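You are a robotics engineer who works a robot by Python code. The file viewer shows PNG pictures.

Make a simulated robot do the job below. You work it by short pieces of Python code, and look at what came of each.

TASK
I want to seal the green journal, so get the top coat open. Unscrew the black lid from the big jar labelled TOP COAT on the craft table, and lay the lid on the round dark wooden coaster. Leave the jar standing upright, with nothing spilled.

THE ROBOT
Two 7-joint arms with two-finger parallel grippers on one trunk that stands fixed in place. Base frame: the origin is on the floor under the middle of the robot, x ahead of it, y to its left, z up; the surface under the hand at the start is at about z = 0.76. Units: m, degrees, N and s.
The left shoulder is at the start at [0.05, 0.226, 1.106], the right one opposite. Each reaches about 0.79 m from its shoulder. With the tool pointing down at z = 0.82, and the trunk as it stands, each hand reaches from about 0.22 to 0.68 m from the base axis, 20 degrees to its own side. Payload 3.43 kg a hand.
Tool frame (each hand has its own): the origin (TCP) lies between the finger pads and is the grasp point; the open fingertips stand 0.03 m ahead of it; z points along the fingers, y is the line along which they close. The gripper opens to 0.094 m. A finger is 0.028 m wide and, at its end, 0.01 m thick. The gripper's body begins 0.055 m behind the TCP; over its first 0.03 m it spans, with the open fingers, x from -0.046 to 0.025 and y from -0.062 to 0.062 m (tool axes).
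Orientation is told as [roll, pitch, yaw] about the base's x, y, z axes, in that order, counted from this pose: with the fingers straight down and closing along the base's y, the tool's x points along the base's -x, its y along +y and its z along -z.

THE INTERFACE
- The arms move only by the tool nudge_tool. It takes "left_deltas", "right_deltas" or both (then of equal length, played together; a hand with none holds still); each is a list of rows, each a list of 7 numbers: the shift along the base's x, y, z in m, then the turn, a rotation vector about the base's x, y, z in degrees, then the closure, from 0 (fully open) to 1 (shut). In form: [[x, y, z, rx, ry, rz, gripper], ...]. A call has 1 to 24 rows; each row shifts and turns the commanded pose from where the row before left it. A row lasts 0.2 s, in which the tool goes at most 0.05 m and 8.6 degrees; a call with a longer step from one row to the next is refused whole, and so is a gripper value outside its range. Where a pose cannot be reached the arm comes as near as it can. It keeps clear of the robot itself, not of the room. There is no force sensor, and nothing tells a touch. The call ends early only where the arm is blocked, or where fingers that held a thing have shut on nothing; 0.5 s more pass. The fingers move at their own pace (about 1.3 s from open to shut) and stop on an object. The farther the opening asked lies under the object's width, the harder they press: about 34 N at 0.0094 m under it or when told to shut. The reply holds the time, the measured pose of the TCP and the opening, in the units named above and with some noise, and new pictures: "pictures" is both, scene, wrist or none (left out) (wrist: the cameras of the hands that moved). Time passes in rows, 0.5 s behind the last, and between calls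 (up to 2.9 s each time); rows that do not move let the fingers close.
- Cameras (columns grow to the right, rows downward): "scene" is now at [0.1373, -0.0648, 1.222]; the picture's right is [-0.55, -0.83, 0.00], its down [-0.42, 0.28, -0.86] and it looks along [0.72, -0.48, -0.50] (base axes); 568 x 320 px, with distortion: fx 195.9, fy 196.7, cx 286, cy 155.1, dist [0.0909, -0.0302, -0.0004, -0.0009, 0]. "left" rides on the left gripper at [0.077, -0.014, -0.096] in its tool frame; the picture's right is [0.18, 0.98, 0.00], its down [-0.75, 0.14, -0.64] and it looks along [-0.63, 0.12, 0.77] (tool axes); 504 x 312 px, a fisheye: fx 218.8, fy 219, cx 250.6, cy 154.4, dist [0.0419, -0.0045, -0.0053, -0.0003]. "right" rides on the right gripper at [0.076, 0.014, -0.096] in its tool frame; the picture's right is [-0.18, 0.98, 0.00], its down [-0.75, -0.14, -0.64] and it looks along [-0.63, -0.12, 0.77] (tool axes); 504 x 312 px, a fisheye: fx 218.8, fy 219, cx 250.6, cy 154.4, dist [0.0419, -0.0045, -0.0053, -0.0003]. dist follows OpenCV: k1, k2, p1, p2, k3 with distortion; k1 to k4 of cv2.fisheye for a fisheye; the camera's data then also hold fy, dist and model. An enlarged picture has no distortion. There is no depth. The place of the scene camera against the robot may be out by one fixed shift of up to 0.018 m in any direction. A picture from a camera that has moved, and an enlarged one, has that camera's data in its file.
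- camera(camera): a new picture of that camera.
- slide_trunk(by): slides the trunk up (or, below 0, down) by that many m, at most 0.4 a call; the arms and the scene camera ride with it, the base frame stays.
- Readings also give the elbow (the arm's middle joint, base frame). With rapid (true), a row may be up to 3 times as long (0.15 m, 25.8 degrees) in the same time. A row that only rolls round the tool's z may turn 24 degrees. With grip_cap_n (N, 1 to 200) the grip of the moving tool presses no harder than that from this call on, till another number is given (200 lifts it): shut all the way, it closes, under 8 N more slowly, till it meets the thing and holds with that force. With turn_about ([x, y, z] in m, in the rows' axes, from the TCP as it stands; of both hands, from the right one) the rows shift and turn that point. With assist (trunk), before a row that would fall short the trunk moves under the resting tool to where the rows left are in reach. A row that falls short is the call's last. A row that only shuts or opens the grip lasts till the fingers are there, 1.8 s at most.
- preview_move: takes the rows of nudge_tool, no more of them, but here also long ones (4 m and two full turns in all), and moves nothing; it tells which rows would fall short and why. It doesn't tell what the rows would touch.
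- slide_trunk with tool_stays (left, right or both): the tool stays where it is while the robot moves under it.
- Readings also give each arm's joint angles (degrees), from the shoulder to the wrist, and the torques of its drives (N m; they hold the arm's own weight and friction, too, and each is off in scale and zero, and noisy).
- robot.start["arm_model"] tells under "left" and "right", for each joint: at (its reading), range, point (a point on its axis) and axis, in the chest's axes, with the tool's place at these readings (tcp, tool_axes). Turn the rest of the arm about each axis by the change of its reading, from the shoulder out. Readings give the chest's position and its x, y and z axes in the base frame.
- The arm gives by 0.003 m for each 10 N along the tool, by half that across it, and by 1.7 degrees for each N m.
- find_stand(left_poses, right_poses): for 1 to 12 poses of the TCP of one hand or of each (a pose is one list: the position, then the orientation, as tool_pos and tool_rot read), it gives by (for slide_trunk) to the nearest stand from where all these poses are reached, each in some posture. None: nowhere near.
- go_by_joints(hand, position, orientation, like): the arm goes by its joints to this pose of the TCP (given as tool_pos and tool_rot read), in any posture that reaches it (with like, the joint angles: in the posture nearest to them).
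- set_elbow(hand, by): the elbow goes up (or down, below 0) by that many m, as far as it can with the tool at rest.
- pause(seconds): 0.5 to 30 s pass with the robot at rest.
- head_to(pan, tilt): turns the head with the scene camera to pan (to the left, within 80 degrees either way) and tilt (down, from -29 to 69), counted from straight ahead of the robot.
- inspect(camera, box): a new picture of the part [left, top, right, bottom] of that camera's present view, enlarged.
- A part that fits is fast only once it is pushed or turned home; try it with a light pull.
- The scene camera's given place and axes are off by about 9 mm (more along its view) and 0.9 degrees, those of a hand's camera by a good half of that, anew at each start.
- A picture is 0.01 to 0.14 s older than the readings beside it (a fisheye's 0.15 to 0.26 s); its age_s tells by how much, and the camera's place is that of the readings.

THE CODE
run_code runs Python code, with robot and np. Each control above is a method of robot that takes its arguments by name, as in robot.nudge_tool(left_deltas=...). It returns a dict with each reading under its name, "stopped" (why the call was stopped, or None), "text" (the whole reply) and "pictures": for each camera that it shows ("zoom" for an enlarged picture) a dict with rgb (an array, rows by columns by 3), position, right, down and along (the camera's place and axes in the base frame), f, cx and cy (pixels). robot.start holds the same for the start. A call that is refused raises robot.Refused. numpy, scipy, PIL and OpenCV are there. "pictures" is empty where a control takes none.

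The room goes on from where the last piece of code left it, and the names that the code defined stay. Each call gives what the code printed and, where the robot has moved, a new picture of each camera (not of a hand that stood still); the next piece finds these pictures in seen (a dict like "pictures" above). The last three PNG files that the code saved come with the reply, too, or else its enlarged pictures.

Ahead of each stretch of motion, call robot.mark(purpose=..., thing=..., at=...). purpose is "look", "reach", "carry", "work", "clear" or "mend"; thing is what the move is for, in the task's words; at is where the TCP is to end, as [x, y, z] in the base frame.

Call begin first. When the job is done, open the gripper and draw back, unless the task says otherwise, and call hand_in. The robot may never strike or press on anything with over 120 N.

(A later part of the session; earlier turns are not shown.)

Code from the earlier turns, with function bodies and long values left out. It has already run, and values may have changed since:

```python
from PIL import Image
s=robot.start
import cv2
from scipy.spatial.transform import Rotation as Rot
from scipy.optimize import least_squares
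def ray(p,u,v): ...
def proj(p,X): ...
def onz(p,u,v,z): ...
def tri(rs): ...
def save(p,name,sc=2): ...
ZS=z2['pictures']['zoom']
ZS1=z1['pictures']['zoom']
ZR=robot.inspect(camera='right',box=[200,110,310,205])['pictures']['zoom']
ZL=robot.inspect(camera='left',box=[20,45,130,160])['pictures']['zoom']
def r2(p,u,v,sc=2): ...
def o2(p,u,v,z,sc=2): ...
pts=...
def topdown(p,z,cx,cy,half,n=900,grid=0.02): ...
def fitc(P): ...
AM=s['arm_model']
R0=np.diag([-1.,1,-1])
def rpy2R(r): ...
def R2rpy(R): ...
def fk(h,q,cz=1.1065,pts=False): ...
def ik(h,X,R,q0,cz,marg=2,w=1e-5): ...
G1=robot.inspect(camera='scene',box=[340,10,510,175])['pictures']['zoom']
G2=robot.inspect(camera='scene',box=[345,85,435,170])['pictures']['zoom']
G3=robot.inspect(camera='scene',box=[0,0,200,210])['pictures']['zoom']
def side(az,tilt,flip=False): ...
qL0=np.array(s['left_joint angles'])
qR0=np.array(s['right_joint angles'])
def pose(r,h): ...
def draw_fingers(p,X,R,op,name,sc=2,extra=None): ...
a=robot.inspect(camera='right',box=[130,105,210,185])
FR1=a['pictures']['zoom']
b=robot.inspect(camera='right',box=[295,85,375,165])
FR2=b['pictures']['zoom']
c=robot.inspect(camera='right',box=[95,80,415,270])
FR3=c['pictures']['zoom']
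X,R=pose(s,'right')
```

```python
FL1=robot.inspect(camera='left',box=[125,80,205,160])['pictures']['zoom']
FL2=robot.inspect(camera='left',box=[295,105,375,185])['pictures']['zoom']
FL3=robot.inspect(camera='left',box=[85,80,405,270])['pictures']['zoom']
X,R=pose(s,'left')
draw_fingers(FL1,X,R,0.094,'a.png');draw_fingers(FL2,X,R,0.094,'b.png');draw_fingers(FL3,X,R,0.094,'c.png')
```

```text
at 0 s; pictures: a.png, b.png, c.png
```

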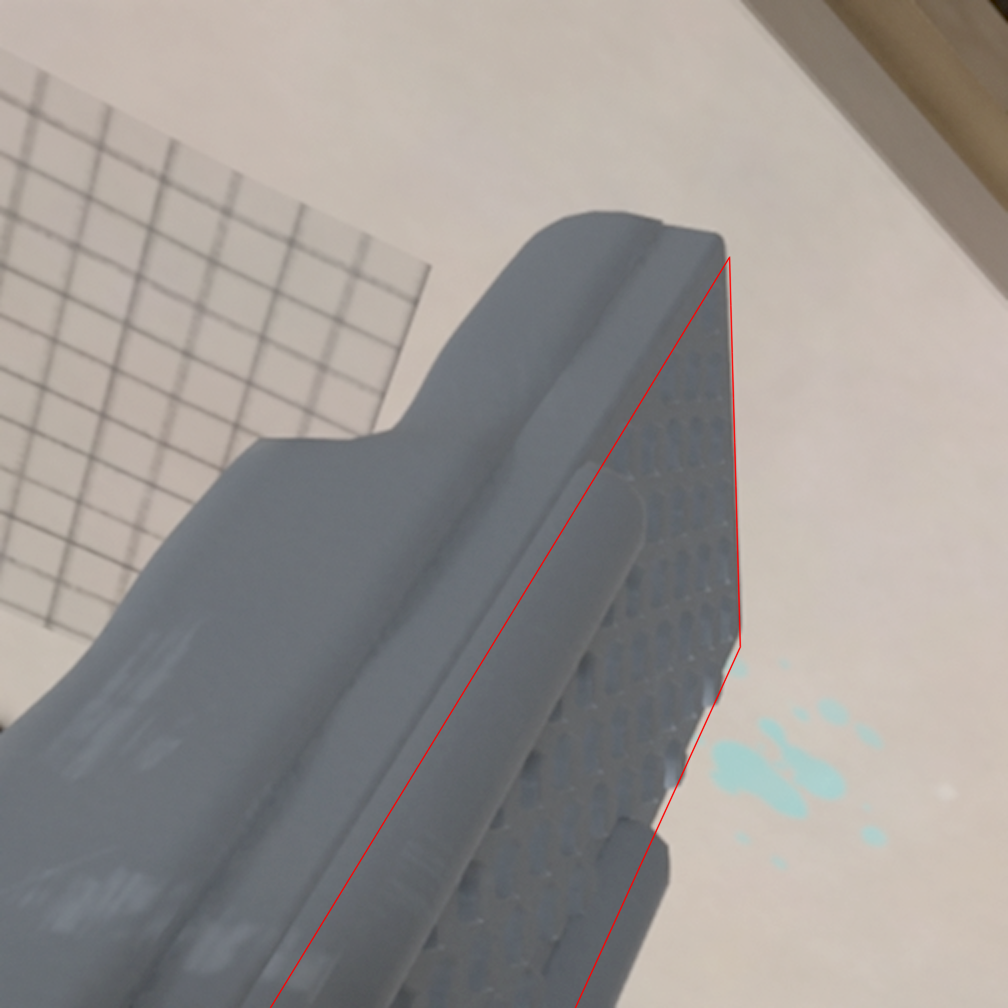

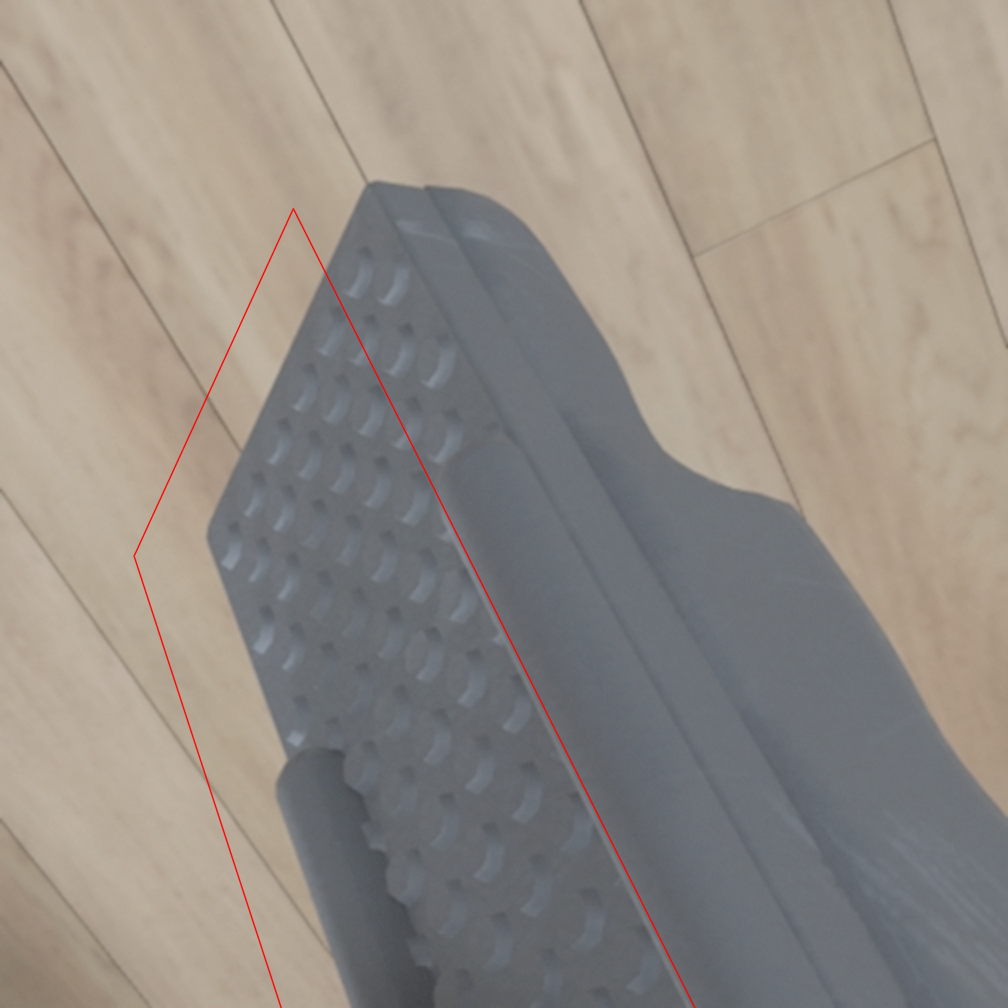

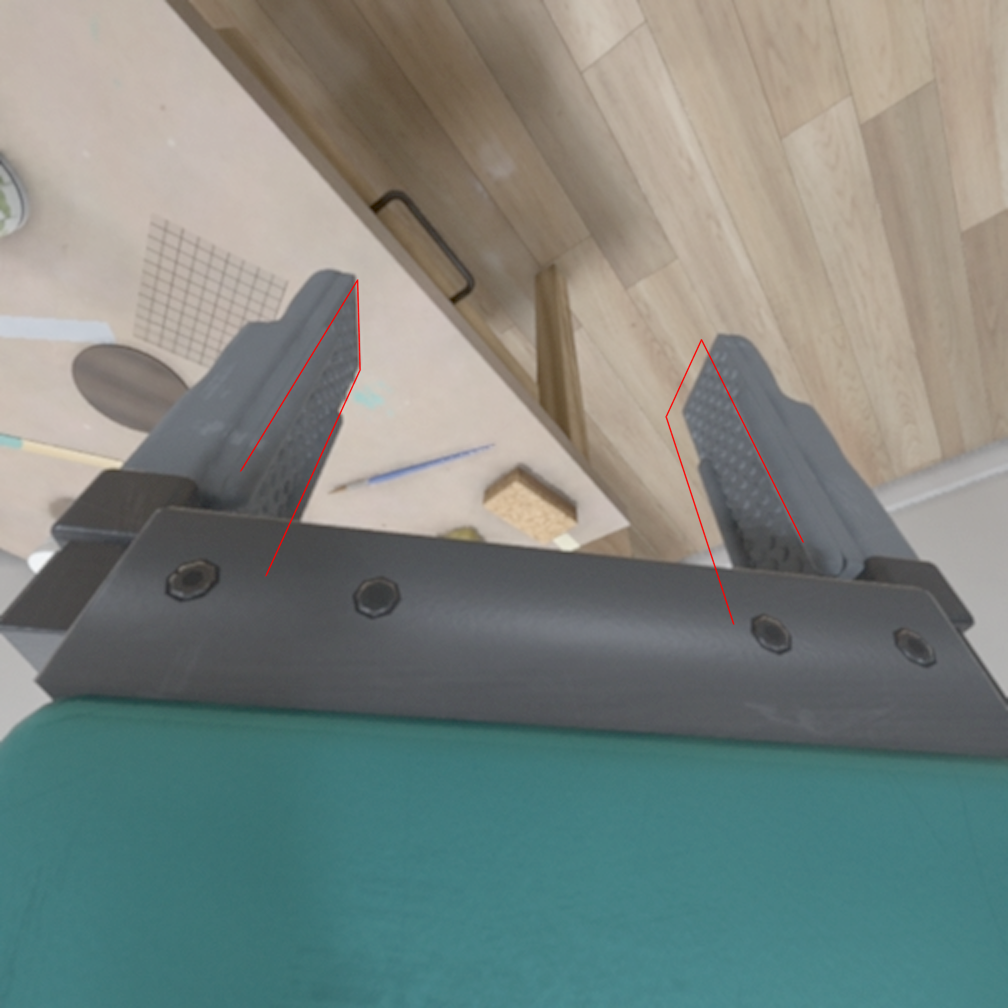

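```python
CAL={k:np.zeros(6) for k in ('scene','left','right')}
def cor(p,cam,c=None):
    c=CAL[cam] if c is None else c
    Rc=np.c_[p['right'],p['down'],p['along']]; q=dict(p)
    q['position']=np.array(p['position'])+Rc@c[:3]; Rn=Rc@Rot.from_rotvec(c[3:]).as_matrix()
    q['right'],q['down'],q['along']=Rn.T; return q
def h(u,v,sc=2): return ((u+.5)/sc-.5,(v+.5)/sc-.5)
PR=pose(s,'right');PL=pose(s,'left')
GF={'f':[0.014,0.047,0.03],'b':[-0.014,0.047,0.03],'so':[0.025,0.042,-0.062],'si':[0.025,0.026,-0.062],'bc':[0.025,0.05,-0.055]}
GO=[('right',FR1,PR,'f',-1,h(623,234)),('right',FR1,PR,'b',-1,h(781,565)),('right',FR2,PR,'f',1,h(219,219)),('right',FR2,PR,'b',1,h(219,612)),
('right',FR3,PR,'so',-1,h(139,631)),('right',FR3,PR,'si',-1,h(262,618)),('right',FR3,PR,'si',1,h(599,581)),('right',FR3,PR,'so',1,h(753,564)),('right',FR3,PR,'bc',-1,h(129,582)),('right',FR3,PR,'bc',1,h(789,503)),
('left',FL1,PL,'f',-1,h(723,234)),('left',FL1,PL,'b',-1,h(742,630)),('left',FL2,PL,'f',1,h(371,179)),('left',FL2,PL,'b',1,h(206,535)),
('left',FL3,PL,'so',-1,h(192,580)),('left',FL3,PL,'si',-1,h(377,597)),('left',FL3,PL,'si',1,h(771,634)),('left',FL3,PL,'so',1,h(915,647)),('left',FL3,PL,'bc',-1,h(162,507)),('left',FL3,PL,'bc',1,h(924,589)),
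('scene',G2,PR,'so',1,h(623,190)),('scene',G2,PR,'si',1,h(673,176)),('scene',G2,PR,'si',-1,h(783,141)),('scene',G2,PR,'so',-1,h(824,128)),('scene',G2,PR,'bc',1,h(583,240)),('scene',G2,PR,'bc',-1,h(825,161)),('scene',G2,PR,'f',-1,h(671,469)),('scene',G2,PR,'b',-1,h(578,432))]
WO=[]
for k in ('TL','TR','BR','BL','tape1'):
    for cam,p,q in zip(('scene','right','left'),(ZS,ZR,ZL),pts[k]): WO.append((cam,p,k,h(*q)))
WO+=[('scene',ZS1,'gridN',(160,231)),('right',FR2,'gridN',h(147,613)),('left',ZL,'gridN',h(651,795)),
('scene',ZS1,'gridW',(43,250)),('left',FL1,'gridW',h(432,264)),
('scene',ZS,'gridE',h(66,299)),('right',ZR,'gridE',h(812,653)),('left',ZL,'gridE',h(635,906)),
('scene',ZS,'spot',h(291,406)),('right',ZR,'spot',h(676,453)),('left',ZL,'spot',h(573,825)),
('right',ZR,'wspot',h(821,166)),('left',ZL,'wspot',h(592,743))]
def bundle(verbose=True):
    global CAL,WP,GP
    names=sorted({o[2] for o in WO}); gn=list(GF)
    W0=[tri([ray(cor(o[1],o[0]),*o[3]) for o in WO if o[2]==n])[0] for n in names]
    x0=np.r_[np.zeros(18),np.ravel([GF[g] for g in gn]),np.ravel(W0)]
    def un(x):
        c=dict(zip(('scene','left','right'),x[:18].reshape(3,6))); g=dict(zip(gn,x[18:18+3*len(gn)].reshape(-1,3))); w=dict(zip(names,x[18+3*len(gn):].reshape(-1,3))); return c,g,w
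    def er(p,X,uv,fl):
        o,d=ray(p,*uv); v=X-o; L=np.linalg.norm(v); e=np.cross(d,v/L)
        return e/np.hypot(0.0012,fl/L)
    def f(x):
        c,g,w=un(x); r=[c['scene'][:3]/0.007,c['scene'][3:]/0.01]
        for k in('left','right'): r+=[c[k][:3]/0.0035,c[k][3:]/0.006]
        for k in gn: r.append((g[k]-GF[k])/(0.001 if k in 'fb' else 0.01))
        for cam,p,(X,R),k,sg,uv in GO: r.append(er(cor(p,cam,c[cam]),X+R@(g[k]*[1,sg,1]),uv,0.0002))
        for cam,p,k,uv in WO: r.append(er(cor(p,cam,c[cam]),w[k],uv,0.0003))
        return np.concatenate(r)
    r=least_squares(f,x0,loss='soft_l1',x_scale=0.001); CAL,GP,WP=un(r.x)
    if verbose:
        for k in CAL: print(k,CAL[k][:3]*1000,np.degrees(CAL[k][3:]))
        print(GP); 
        for k in WP: print(k,WP[k])
        res=np.linalg.norm(r.fun[18+3*len(gn):].reshape(-1,3),axis=1); print(res.round(1))
bundle()
print(np.mean([WP[k] for k in('TL','TR','BR','BL')],0))
```

```text
scene [ 0.6364 -0.5487  0.2851] [-0.4484 -0.0353 -0.1403]
left [-1.3147  0.2213  6.0446] [-0.0221 -0.4789  0.6537]
right [ 2.7945  0.0088 -4.2442] [-0.1784 -0.2667  0.3064]
{'f': array([0.0137, 0.0473, 0.03  ]), 'b': array([-0.0135,  0.0473,  0.03  ]), 'so': array([ 0.0243,  0.0391, -0.063 ]), 'si': array([ 0.0242,  0.0215, -0.063 ]), 'bc': array([ 0.0233,  0.0468, -0.054 ])}
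BL [ 0.5304 -0.4117  0.8487]
BR [ 0.4903 -0.4443  0.8482]
TL [ 0.5547 -0.4409  0.8486]
TR [ 0.5142 -0.474   0.8483]
gridE [ 0.6567 -0.3571  0.7574]
gridN [ 0.5268 -0.3038  0.7595]
gridW [ 0.5706 -0.199   0.7576]
spot [ 0.571  -0.3873  0.7588]
tape1 [ 0.6447 -0.377   0.7578]
wspot [ 0.4894 -0.3423  0.758 ]
[0.7 0.4 0.3 4.5 0.4 0.4 0.4 0.5 0.5 0.6 0.3 0.9 0.5 0.5 0.2 0.2 0.6 0.3
 0.3 0.1 0.1 0.5 0.1 0.4 0.1 0.6 1.  1.  0.3 0.  0.3 0.2 0.1 0.2 0.4 0.3
 0.4 0.4 0.3 0.7 0.  0.4 0.4 1.  1.2 0.4 0.6 0.5 0.8 0.4 0.4 0.4 0.4 0.7
 0.5 0.5]
[ 0.5224 -0.4427  0.8484]
at 0 s; pictures: none, as the robot has not moved
```

```python
def circ(c,r,z,n=120):
    a=np.linspace(0,2*np.pi,n); return np.c_[c[0]+r*np.cos(a),c[1]+r*np.sin(a),np.full(n,z)]
def overlay(p,cam,curves,name,sc=2,g=0.7):
    p=cor(p,cam); im=cv2.resize(p['rgb'],None,fx=sc,fy=sc,interpolation=cv2.INTER_CUBIC); im=(255*(im/255.)**g).astype(np.uint8)
    cols=[(255,0,0),(0,255,0),(0,255,255),(255,255,0),(255,0,255)]
    for i,P in enumerate(curves):
        uv=(proj(p,P)+.5)*sc-.5
        for u,v in uv:
            if abs(u)<5000 and abs(v)<5000: cv2.circle(im,(int(u*16),int(v*16)),14,cols[i%5],-1,cv2.LINE_AA,4)
    Image.fromarray(im).save(name)
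J=np.array([0.5224,-0.4427])
cv=[circ(J,0.045,0.847),circ(J,0.045,0.832),circ(J,0.044,0.818),circ(J,0.044,0.763)]
overlay(ZS,'scene',cv,'a.png');overlay(ZR,'right',cv,'b.png')
ZC=robot.inspect(camera='scene',box=[245,152,295,190])['pictures']['zoom']
Image.fromarray(topdown(cor(ZC,'scene'),0.763,0.73,-0.37,0.08,grid=0.01)).save('c.png')
```

```text
at 0 s; pictures: a.png, b.png, c.png
```

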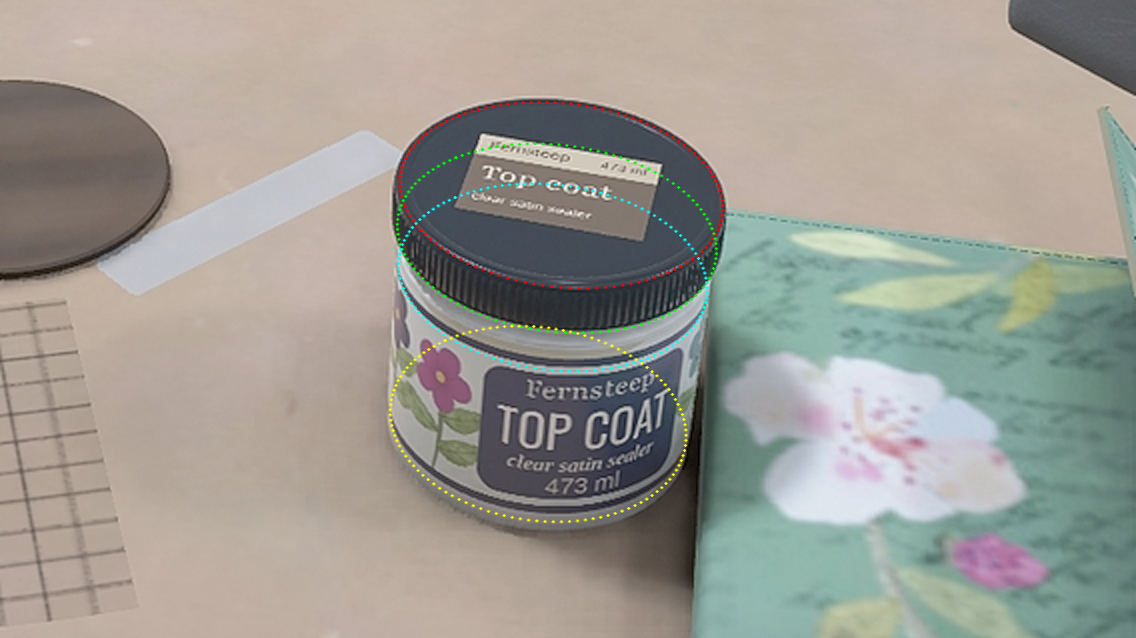

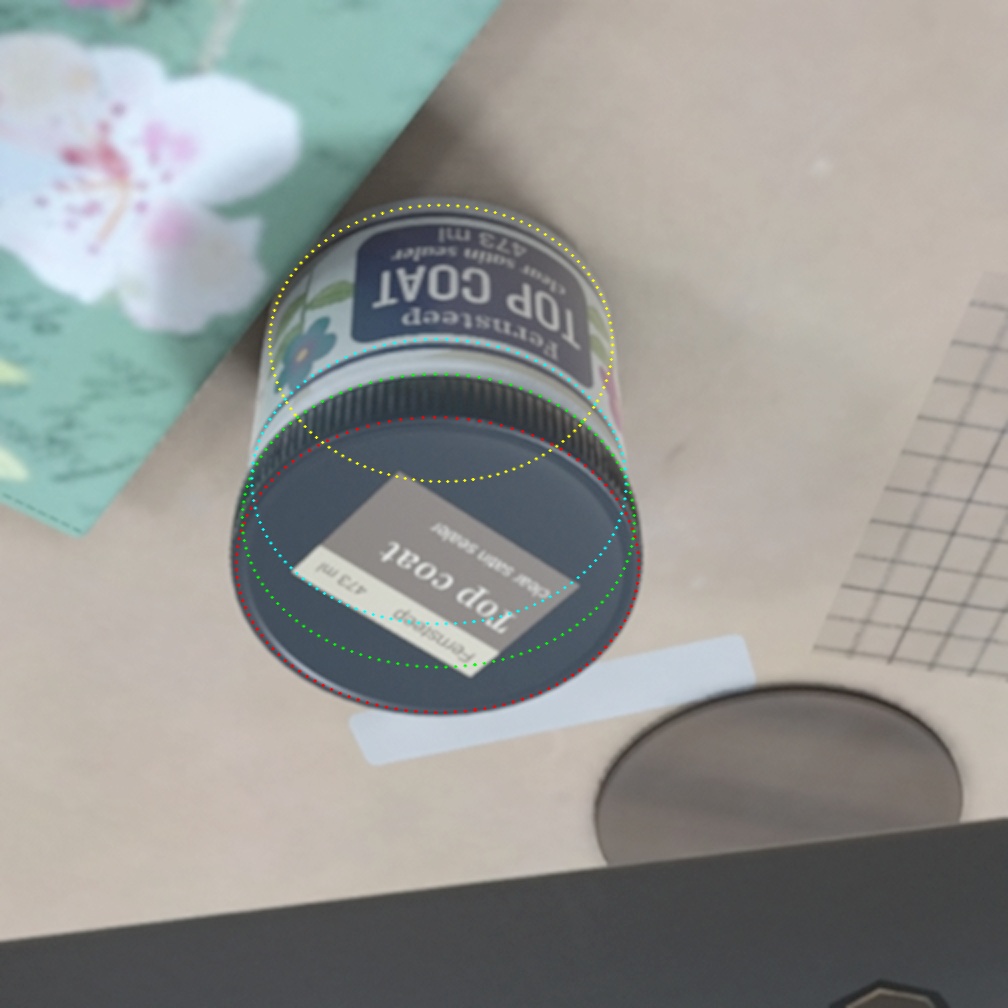

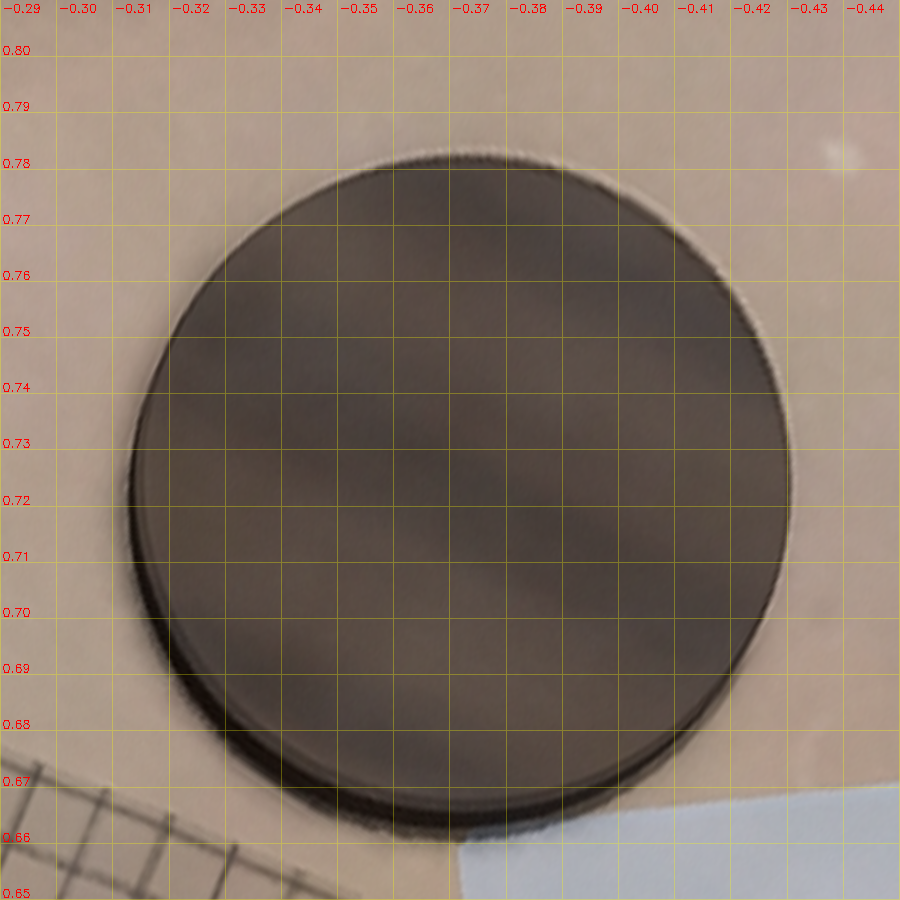

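```python
CZ=1.1065
YAW=48
qs=np.array([85,55,-80,60,-90,90,140.])
def ik_el(hn,X,R,q0,ez):
    rg=np.array(AM[hn]['range']); lo=rg[:,0]+1; hi=rg[:,1]-1
    def f(q):
        x,r,P=fk(hn,q,CZ,True); return np.r_[x-X,0.2*Rot.from_matrix(r@R.T).as_rotvec(),0.01*(P[3,2]-ez)]
    r=least_squares(f,np.clip(q0,lo+.1,hi-.1),bounds=(lo,hi)); return r.x,np.linalg.norm(r.fun[:6])
H=np.array([*J,0.925])
qH,e=ik_el('right',H,rpy2R([0,0,YAW]),qs,1.09);print(qH.round(1),e,fk('right',qH,CZ,True)[2][3])
W=np.array([0.48,-0.29])
qW,e=ik_el('right',[*W,0.92],rpy2R([0,0,YAW]),qH,1.08);print(qW.round(1),e)
for t in np.linspace(0,1,11):
    X,R,P=fk('right',qR0+(qH-qR0)*t,CZ,True); print(round(t,1),X,R[:,2],P[3])
for az in(-55,-60,-65):
  RL=side(az,0)
  for d in (0.09,0.016):
    for ez in (0.9,0.95):
      q,e=ik_el('left',np.array([*W,0.847])-d*RL[:,2],RL,np.array([48,-12,-86,55,120,-16,100.]),ez);print(az,d,q.round(0),round(e,4),fk('left',q,CZ,True)[2][3])
```

```text
[ 83.4  57.2 -77.1  67.2 -96.1  95.3 141.3] 7.719051782430541e-11 [ 0.2302 -0.4705  1.09  ]
[ 74.3  53.  -67.7  94.6 -98.7 100.3 171. ] 2.2421644968250622e-05
0.0 [ 0.3115 -0.399   1.0659] [ 0.0008 -0.0003 -1.    ] [ 0.0513 -0.5193  1.1871]
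0.1 [ 0.3264 -0.4216  1.0516] [ 0.0311  0.0762 -0.9966] [ 0.0512 -0.5252  1.1611]
0.2 [ 0.3424 -0.4396  1.0326] [ 0.0528  0.1413 -0.9886] [ 0.057  -0.5286  1.1361]
0.3 [ 0.3604 -0.4519  1.0107] [ 0.0643  0.1932 -0.979 ] [ 0.0685 -0.5295  1.1133]
0.4 [ 0.3803 -0.4582  0.9876] [ 0.0653  0.2298 -0.971 ] [ 0.085  -0.5278  1.0939]
0.5 [ 0.4022 -0.4592  0.9653] [ 0.0571  0.2487 -0.9669] [ 0.1056 -0.5237  1.0791]
0.6 [ 0.4254 -0.4562  0.9457] [ 0.0423  0.2473 -0.968 ] [ 0.1293 -0.5173  1.0694]
0.7 [ 0.4495 -0.451   0.9305] [ 0.0246  0.223  -0.9745] [ 0.1549 -0.5085  1.0656]
0.8 [ 0.474  -0.4456  0.921 ] [ 0.0087  0.1741 -0.9847] [ 0.1811 -0.4977  1.0677]
0.9 [ 0.4984 -0.4423  0.9186] [-0.0008  0.0995 -0.995 ] [ 0.2066 -0.485   1.076 ]
1.0 [ 0.5224 -0.4427  0.925 ] [ 0. -0. -1.] [ 0.2302 -0.4705  1.09  ]
-55 0.09 [ 47.   4. -92.  84. 124.  30. 106.] 0.0 [0.2738 0.2256 0.9   ]
-55 0.09 [  60.    2. -107.   84.  127.   41.  119.] 0.0 [0.311  0.2153 0.95  ]
-55 0.016 [ 45. -11. -82.  62. 111.  19. 114.] 0.0 [0.2608 0.1505 0.9   ]
-55 0.016 [  59.  -11. -103.   62.  121.   31.  128.] 0.0 [0.2993 0.1477 0.95  ]
-60 0.09 [ 47.   5. -89.  83. 117.  21. 112.] 0.0 [0.2736 0.2347 0.9   ]
-60 0.09 [  60.    4. -105.   83.  120.   33.  126.] 0.0 [0.3112 0.2271 0.95  ]
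-60 0.016 [ 45. -10. -80.  60.  94.  12. 129.] 0.0 [0.2622 0.1546 0.9   ]
-60 0.016 [  59.  -10. -101.   60.  110.   26.  138.] 0.0 [0.3012 0.1539 0.95  ]
-65 0.09 [ 47.   6. -86.  80. 101.  13. 128.] 0.0 [0.2733 0.2399 0.9   ]
-65 0.09 [  60.    5. -103.   80.  107.   26.  137.] 0.0 [0.311  0.2352 0.95  ]
-65 0.016 [ 39. -12. -67.  58. 163.  -6.  48.] 0.0 [0.2414 0.1469 0.8832]
-65 0.016 [ 39. -12. -67.  58. 163.  -6.  48.] 0.0 [0.2414 0.1469 0.8832]
at 0 s; pictures: none, as the robot has not moved
```

```python
YAW=52
H=np.array([*J,0.93])
qH,e=ik_el('right',H,rpy2R([0,0,YAW]),qs,1.09)
robot.mark(purpose='reach',thing='black lid of the TOP COAT jar',at=[*J,0.863])
r=robot.go_by_joints(hand='right',position=H.tolist(),orientation=[0,0,YAW],like=qH.tolist())
print(r['text'])
def look(cam,P,m=8):
    p=cor(robot.camera(camera=cam)['pictures'][cam],cam); uv=proj(p,P); Hh,Ww=p['rgb'].shape[:2]
    b=[max(0,uv[:,0].min()-m),max(0,uv[:,1].min()-m),min(Ww,uv[:,0].max()+m),min(Hh,uv[:,1].max()+m)]
    return robot.inspect(camera=cam,box=[int(x) for x in b])['pictures']['zoom']
cv=[circ(J,0.0457,0.847),circ(J,0.0457,0.832)]
A1=look('right',np.vstack(cv))
overlay(A1,'right',cv,'a.png')
```

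```text
time: 6.1
left_tool_pos: [0.4096, -0.0025, 1.1146]
left_tool_rot: [0.0, -0.1, 0.0]
left_opening: 0.0942
left_joint angles: [113.6, 11.9, -82.6, 84.2, 112.2, -103.9, 76.5]
left_joint torques: [11.77, 2.86, 5.06, -3.39, 0.19, -0.01, 0.13]
left_elbow: [0.3218, 0.268, 1.2268]
right_tool_pos: [0.5228, -0.4429, 0.9304]
right_tool_rot: [-0.1, 0.0, 52.1]
right_opening: 0.094
right_joint angles: [83.1, 57.1, -75.3, 67.3, -97.0, 96.7, 137.3]
right_joint torques: [14.45, 0.22, 4.66, 0.56, -0.18, 0.18, -0.13]
right_elbow: [0.2318, -0.469, 1.0884]
trunk travel left (down, up): [-0.134, 0.133]
chest position: [0.0003, -0.0013, 1.1035]
chest axes: [[1.0, 0.0, 0.0], [0.0, 1.0, 0.0], [0.0, 0.0, 1.0]]
head pan, tilt: [-33.6, 30.2]
at 6 s; pictures: scene, right, a.png
```

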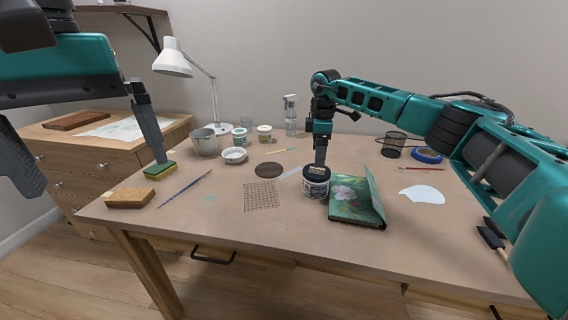

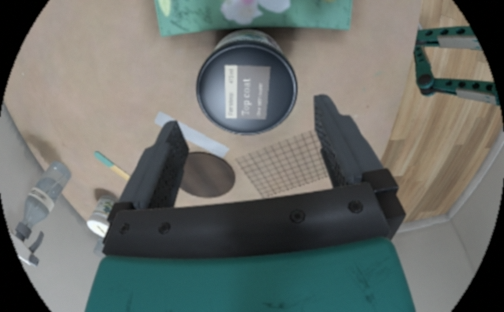

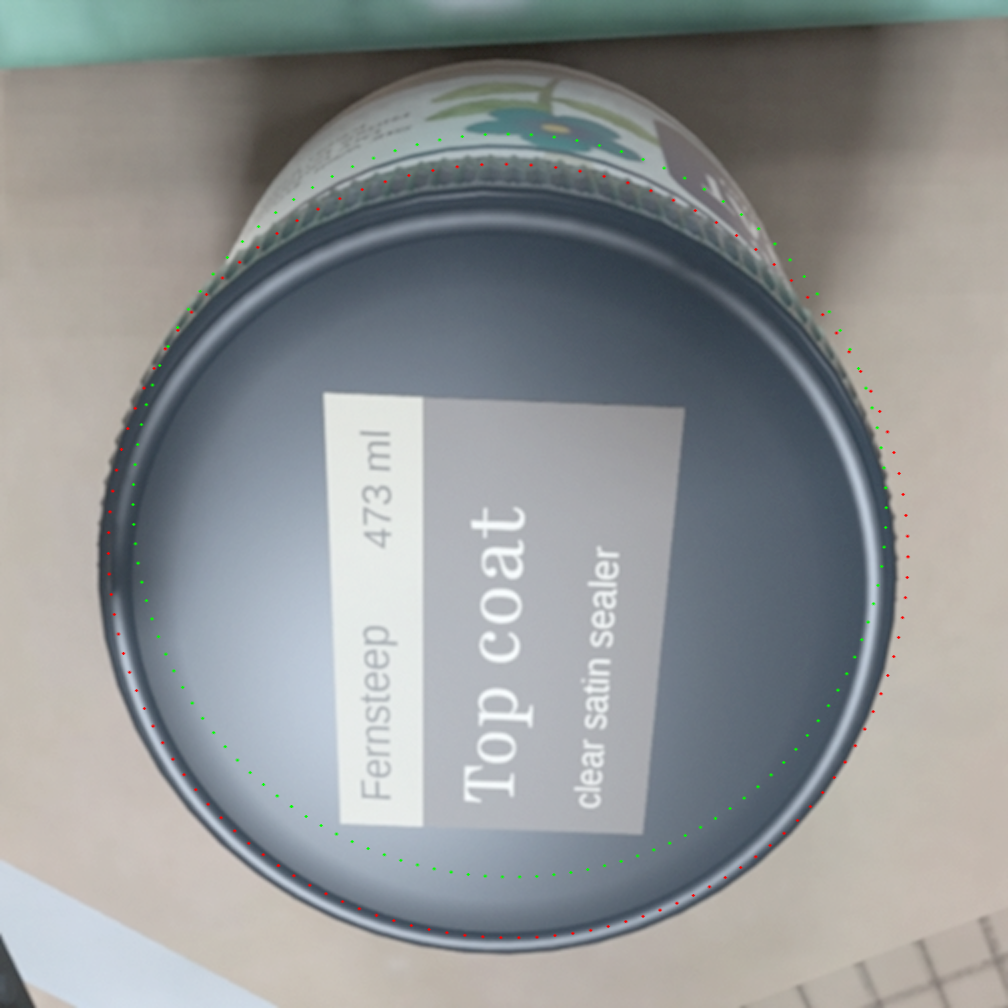

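```python
A2=robot.inspect(camera='right',box=[205,90,335,210])['pictures']['zoom']
A3=robot.inspect(camera='scene',box=[290,115,350,205])['pictures']['zoom']
overlay(A2,'right',[np.array(list(WP.values()))],'a.png')
print({k:((proj(cor(A2,'right'),v)[0]+.5)*2-.5).round(0) for k,v in WP.items()})
X,R=pose(r,'right')
draw_fingers(cor(A3,'scene'),X,R,0.094,'b.png',extra=cv)
for p in (A1,A2,seen['right']): print(p['position'],p['along'],R.T@(p['position']-X))
print(PR[1].T@(ZR['position']-PR[0]))
```

```text
{'BL': array([470., 267.]), 'BR': array([ 509., -153.]), 'TL': array([174., 261.]), 'TR': array([ 156., -167.]), 'gridE': array([233., 567.]), 'gridN': array([849., 337.]), 'gridW': array([970., 690.]), 'spot': array([388., 239.]), 'tape1': array([195., 491.]), 'wspot': array([882.,  78.])}
[ 0.4646 -0.4931  1.0253] [ 0.4832  0.4239 -0.766 ] [ 0.0754  0.0149 -0.0949]
[ 0.4646 -0.4931  1.0253] [ 0.4832  0.4239 -0.766 ] [ 0.0754  0.0149 -0.0949]
[ 0.4646 -0.4931  1.0253] [ 0.4832  0.4239 -0.766 ] [ 0.0754  0.0149 -0.0949]
[ 0.077   0.015  -0.0949]
at 6 s; pictures: a.png, b.png
```

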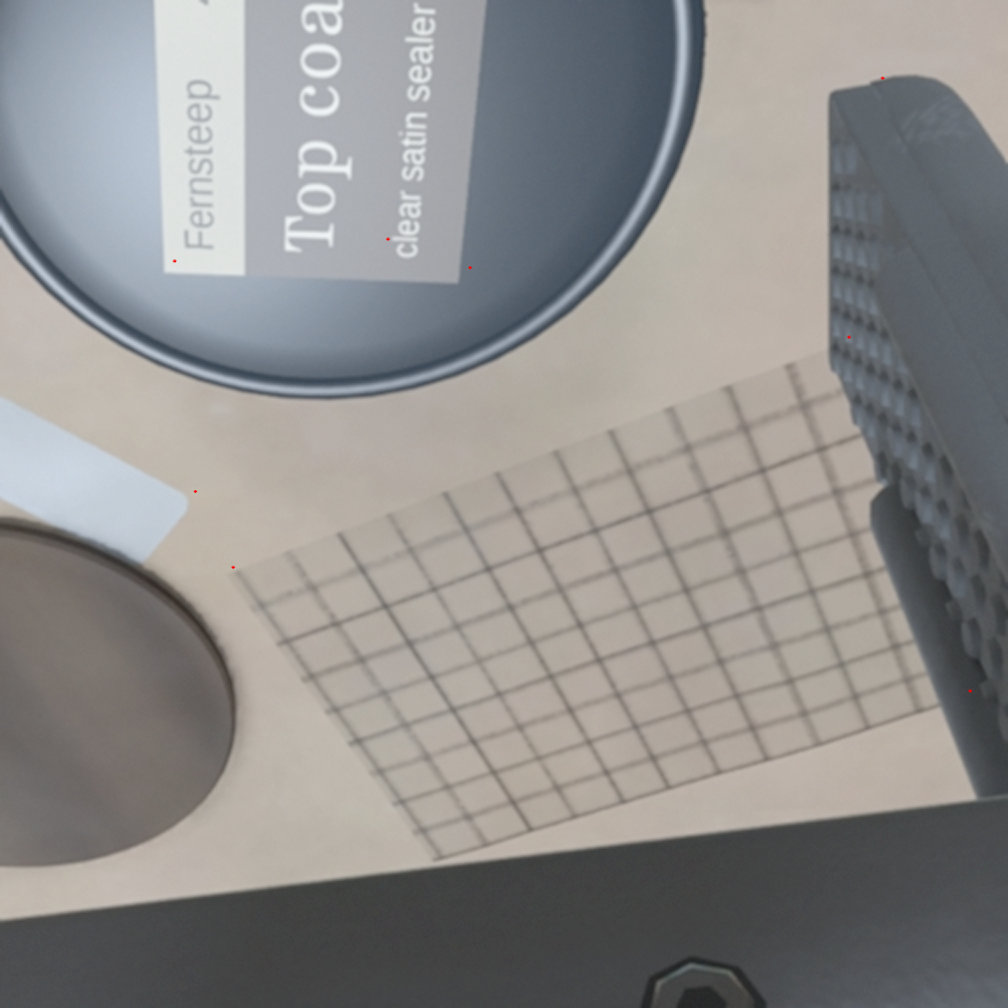

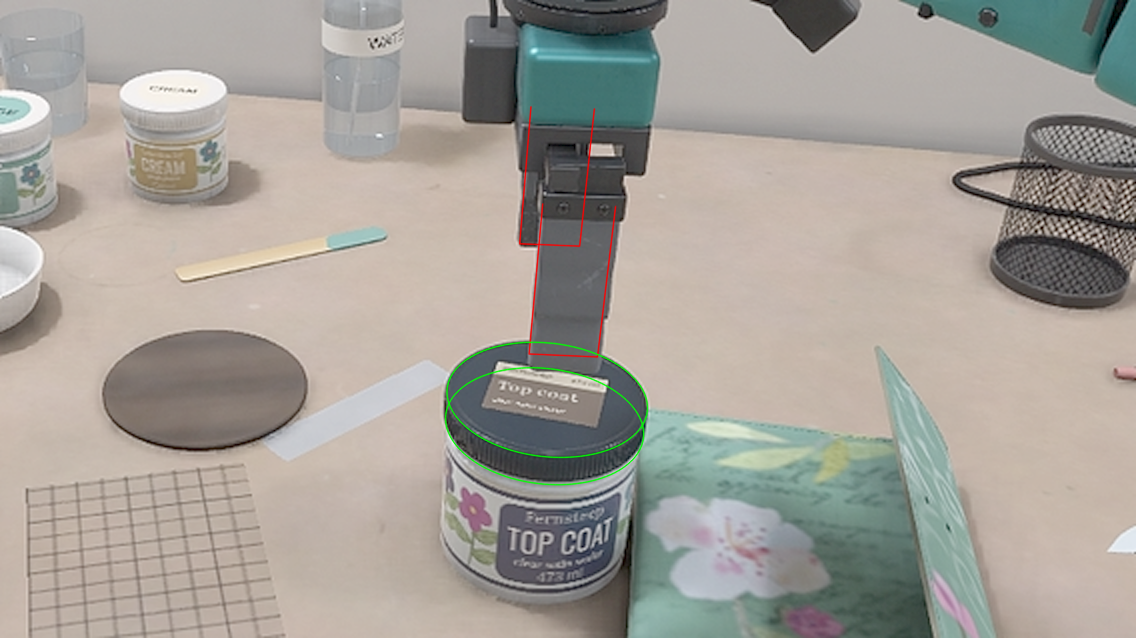

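```python
MNT={}
for hn,(X0,R0_),p in (('right',PR,ZR),('left',PL,ZL)):
    MNT[hn]=(R0_.T@(p['position']-X0),R0_.T@np.c_[p['right'],p['down'],p['along']])
def fix(p,hn,ps):
    q=dict(p);X,R=ps;q['position']=X+R@MNT[hn][0];q['right'],q['down'],q['along']=(R@MNT[hn][1]).T;return q
P1=pose(r,'right')
A1f=fix(A1,'right',P1);A2f=fix(A2,'right',P1)
WO+=[('right',A1f,'TL',h(340,823)),('right',A1f,'TR',h(323,392)),('right',A1f,'BR',h(685,408)),('right',A1f,'BL',h(642,835)),('right',A2f,'gridE',h(232,570)),('right',A2f,'tape1',h(191,496))]
bundle()
Jn=np.mean([WP[k] for k in('TL','TR','BR','BL')],0);print(Jn,P1[1].T@(Jn-P1[0]))
edge=[(98,560),(110,680),(180,815),(300,909),(500,953),(700,900),(810,805),(880,680),(897,570)]
for z in (0.844,0.846,0.848):
    c,rad,e=fitc([o2(cor(A1f,'right'),u,v,z) for u,v in edge]);print(z,c,rad,e,P1[1].T@(np.r_[c,z]-P1[0]))
overlay(A1f,'right',[circ(Jn,0.0457,Jn[2]-0.002),circ(Jn,0.0457,Jn[2]-0.016)],'a.png')
```

```text
scene [-0.0786  0.199  -0.9592] [-0.3    -0.0373 -0.0737]
left [-1.4665 -0.0546  5.3813] [-0.1702 -0.4036  0.5903]
right [ 2.8066 -0.3388 -5.0203] [-0.3427 -0.255   0.3053]
{'f': array([0.0137, 0.0476, 0.0301]), 'b': array([-0.0136,  0.0475,  0.0299]), 'so': array([ 0.0245,  0.0394, -0.0633]), 'si': array([ 0.0244,  0.0217, -0.0632]), 'bc': array([ 0.0235,  0.0471, -0.0542])}
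BL [ 0.5321 -0.4118  0.8487]
BR [ 0.4915 -0.4444  0.8483]
TL [ 0.5564 -0.4414  0.8484]
TR [ 0.5155 -0.4743  0.8482]
gridE [ 0.6574 -0.3567  0.7583]
gridN [ 0.528  -0.3035  0.7597]
gridW [ 0.5713 -0.1983  0.7587]
spot [ 0.5725 -0.3873  0.759 ]
tape1 [ 0.6461 -0.3768  0.7583]
wspot [ 0.4906 -0.3421  0.7581]
[0.7 0.4 0.4 4.4 0.5 0.5 0.4 0.6 0.4 0.6 0.1 0.8 0.6 0.7 0.3 0.2 0.7 0.4
 0.3 0.1 0.1 0.5 0.1 0.5 0.1 0.5 1.2 0.9 0.2 0.4 0.4 0.2 0.1 0.2 0.5 0.2
 0.4 0.5 0.8 0.7 0.  0.3 0.4 0.9 1.3 0.4 0.8 0.7 0.6 0.8 0.8 0.4 0.4 0.7
 0.6 0.6 0.2 0.1 0.2 0.7 0.6 0.1]
[ 0.5239 -0.443   0.8484] [-0.0006 -0.0007  0.082 ]
0.844 [ 0.5257 -0.4422] 0.04712060497924083 0.0007142232469028106 [-0.0024 -0.0017  0.0864]
0.846 [ 0.525  -0.4428] 0.046610793628123495 0.0007064958605806845 [-0.0015 -0.0015  0.0844]
0.848 [ 0.5243 -0.4433] 0.04610098227700424 0.0006987684742557343 [-0.0006 -0.0013  0.0824]
at 6 s; pictures: a.png
```

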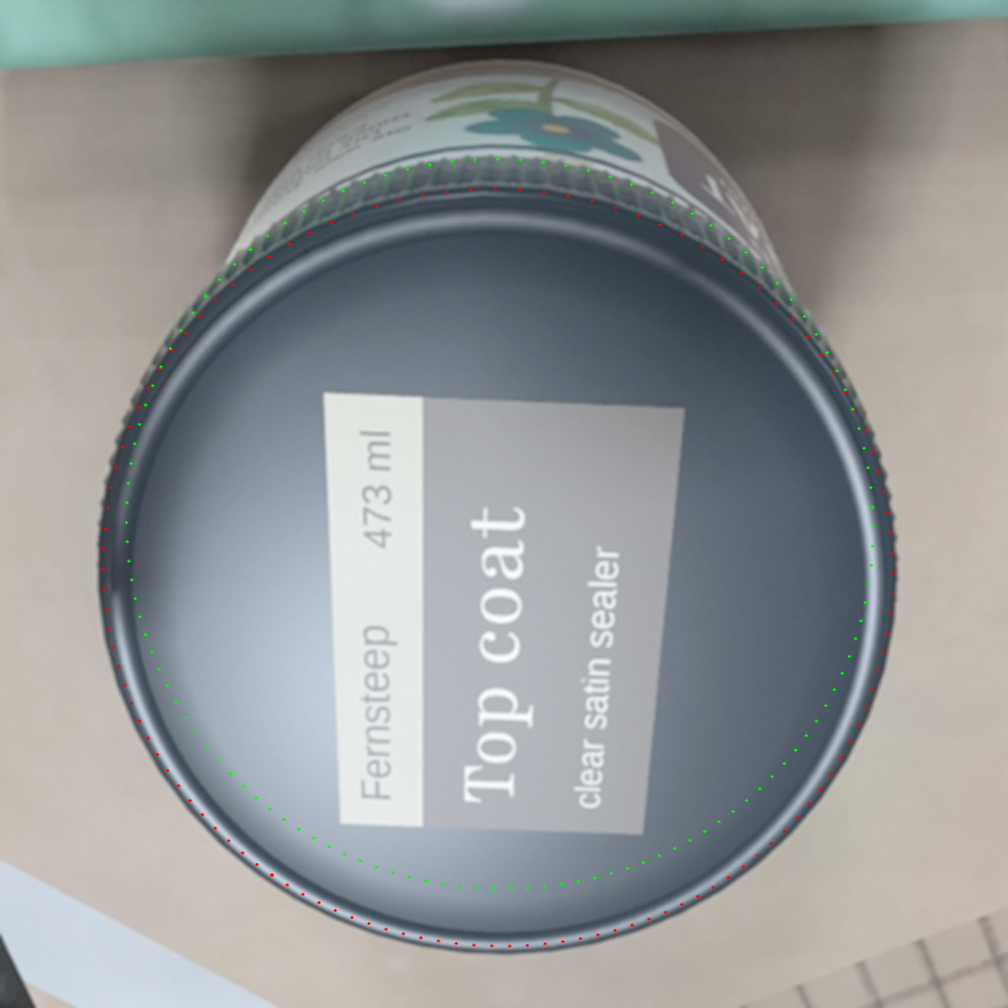

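```python
def ease(n):
    t=np.linspace(0,1,n+1); return t*t*(3-2*t)
def rows(d,rv=(0,0,0),n=5,g=0):
    return [[*(np.array(d,float)*w),*(np.array(rv,float)*w),g] for w in np.diff(ease(n))]
def L(x): return np.array(x,float).tolist()
def brief(r):
    print('stopped:',r['stopped'],'t',r.get('time'))
    for hn in('left','right'):
        print(hn,r[hn+'_tool_pos'],r[hn+'_tool_rot'],r[hn+'_opening'],'\n  q',r[hn+'_joint angles'],'\n  tq',r[hn+'_joint torques'],'el',r[hn+'_elbow'])
J=np.array([0.5240,-0.4432]);J0=J.copy()
robot.mark(purpose='reach',thing='black lid of the TOP COAT jar',at=[*J,0.863])
r=robot.nudge_tool(right_deltas=L(rows(np.r_[J,0.882]-P1[0],n=5)))
brief(r)
P2=pose(r,'right')
B1=fix(robot.inspect(camera='right',box=[155,50,335,200])['pictures']['zoom'],'right',P2)
draw_fingers(cor(B1,'right'),*P2,0.094,'a.png')
B2=fix(robot.inspect(camera='right',box=[130,105,210,185])['pictures']['zoom'],'right',P2)
B3=fix(robot.inspect(camera='right',box=[285,75,365,155])['pictures']['zoom'],'right',P2)
save(B2,'b.png');save(B3,'c.png')
```

```text
stopped: None t 7.4
left [0.4096, -0.0025, 1.1145] [0.0, -0.1, 0.0] 0.0942 
  q [113.5, 11.9, -82.6, 84.2, 112.2, -103.9, 76.5] 
  tq [12.29, 2.86, 5.1, -3.54, 0.21, -0.01, 0.11] el [0.3218, 0.268, 1.2268]
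right [0.523, -0.4431, 0.8808] [0.1, 0.0, 52.1] 0.094 
  q [77.9, 56.8, -76.1, 66.5, -97.6, 90.7, 136.8] 
  tq [14.45, 1.7, 4.44, 0.86, -0.14, 0.12, -0.1] el [0.2306, -0.4694, 1.0678]
at 7 s; pictures: scene, right, a.png, b.png, c.png
```

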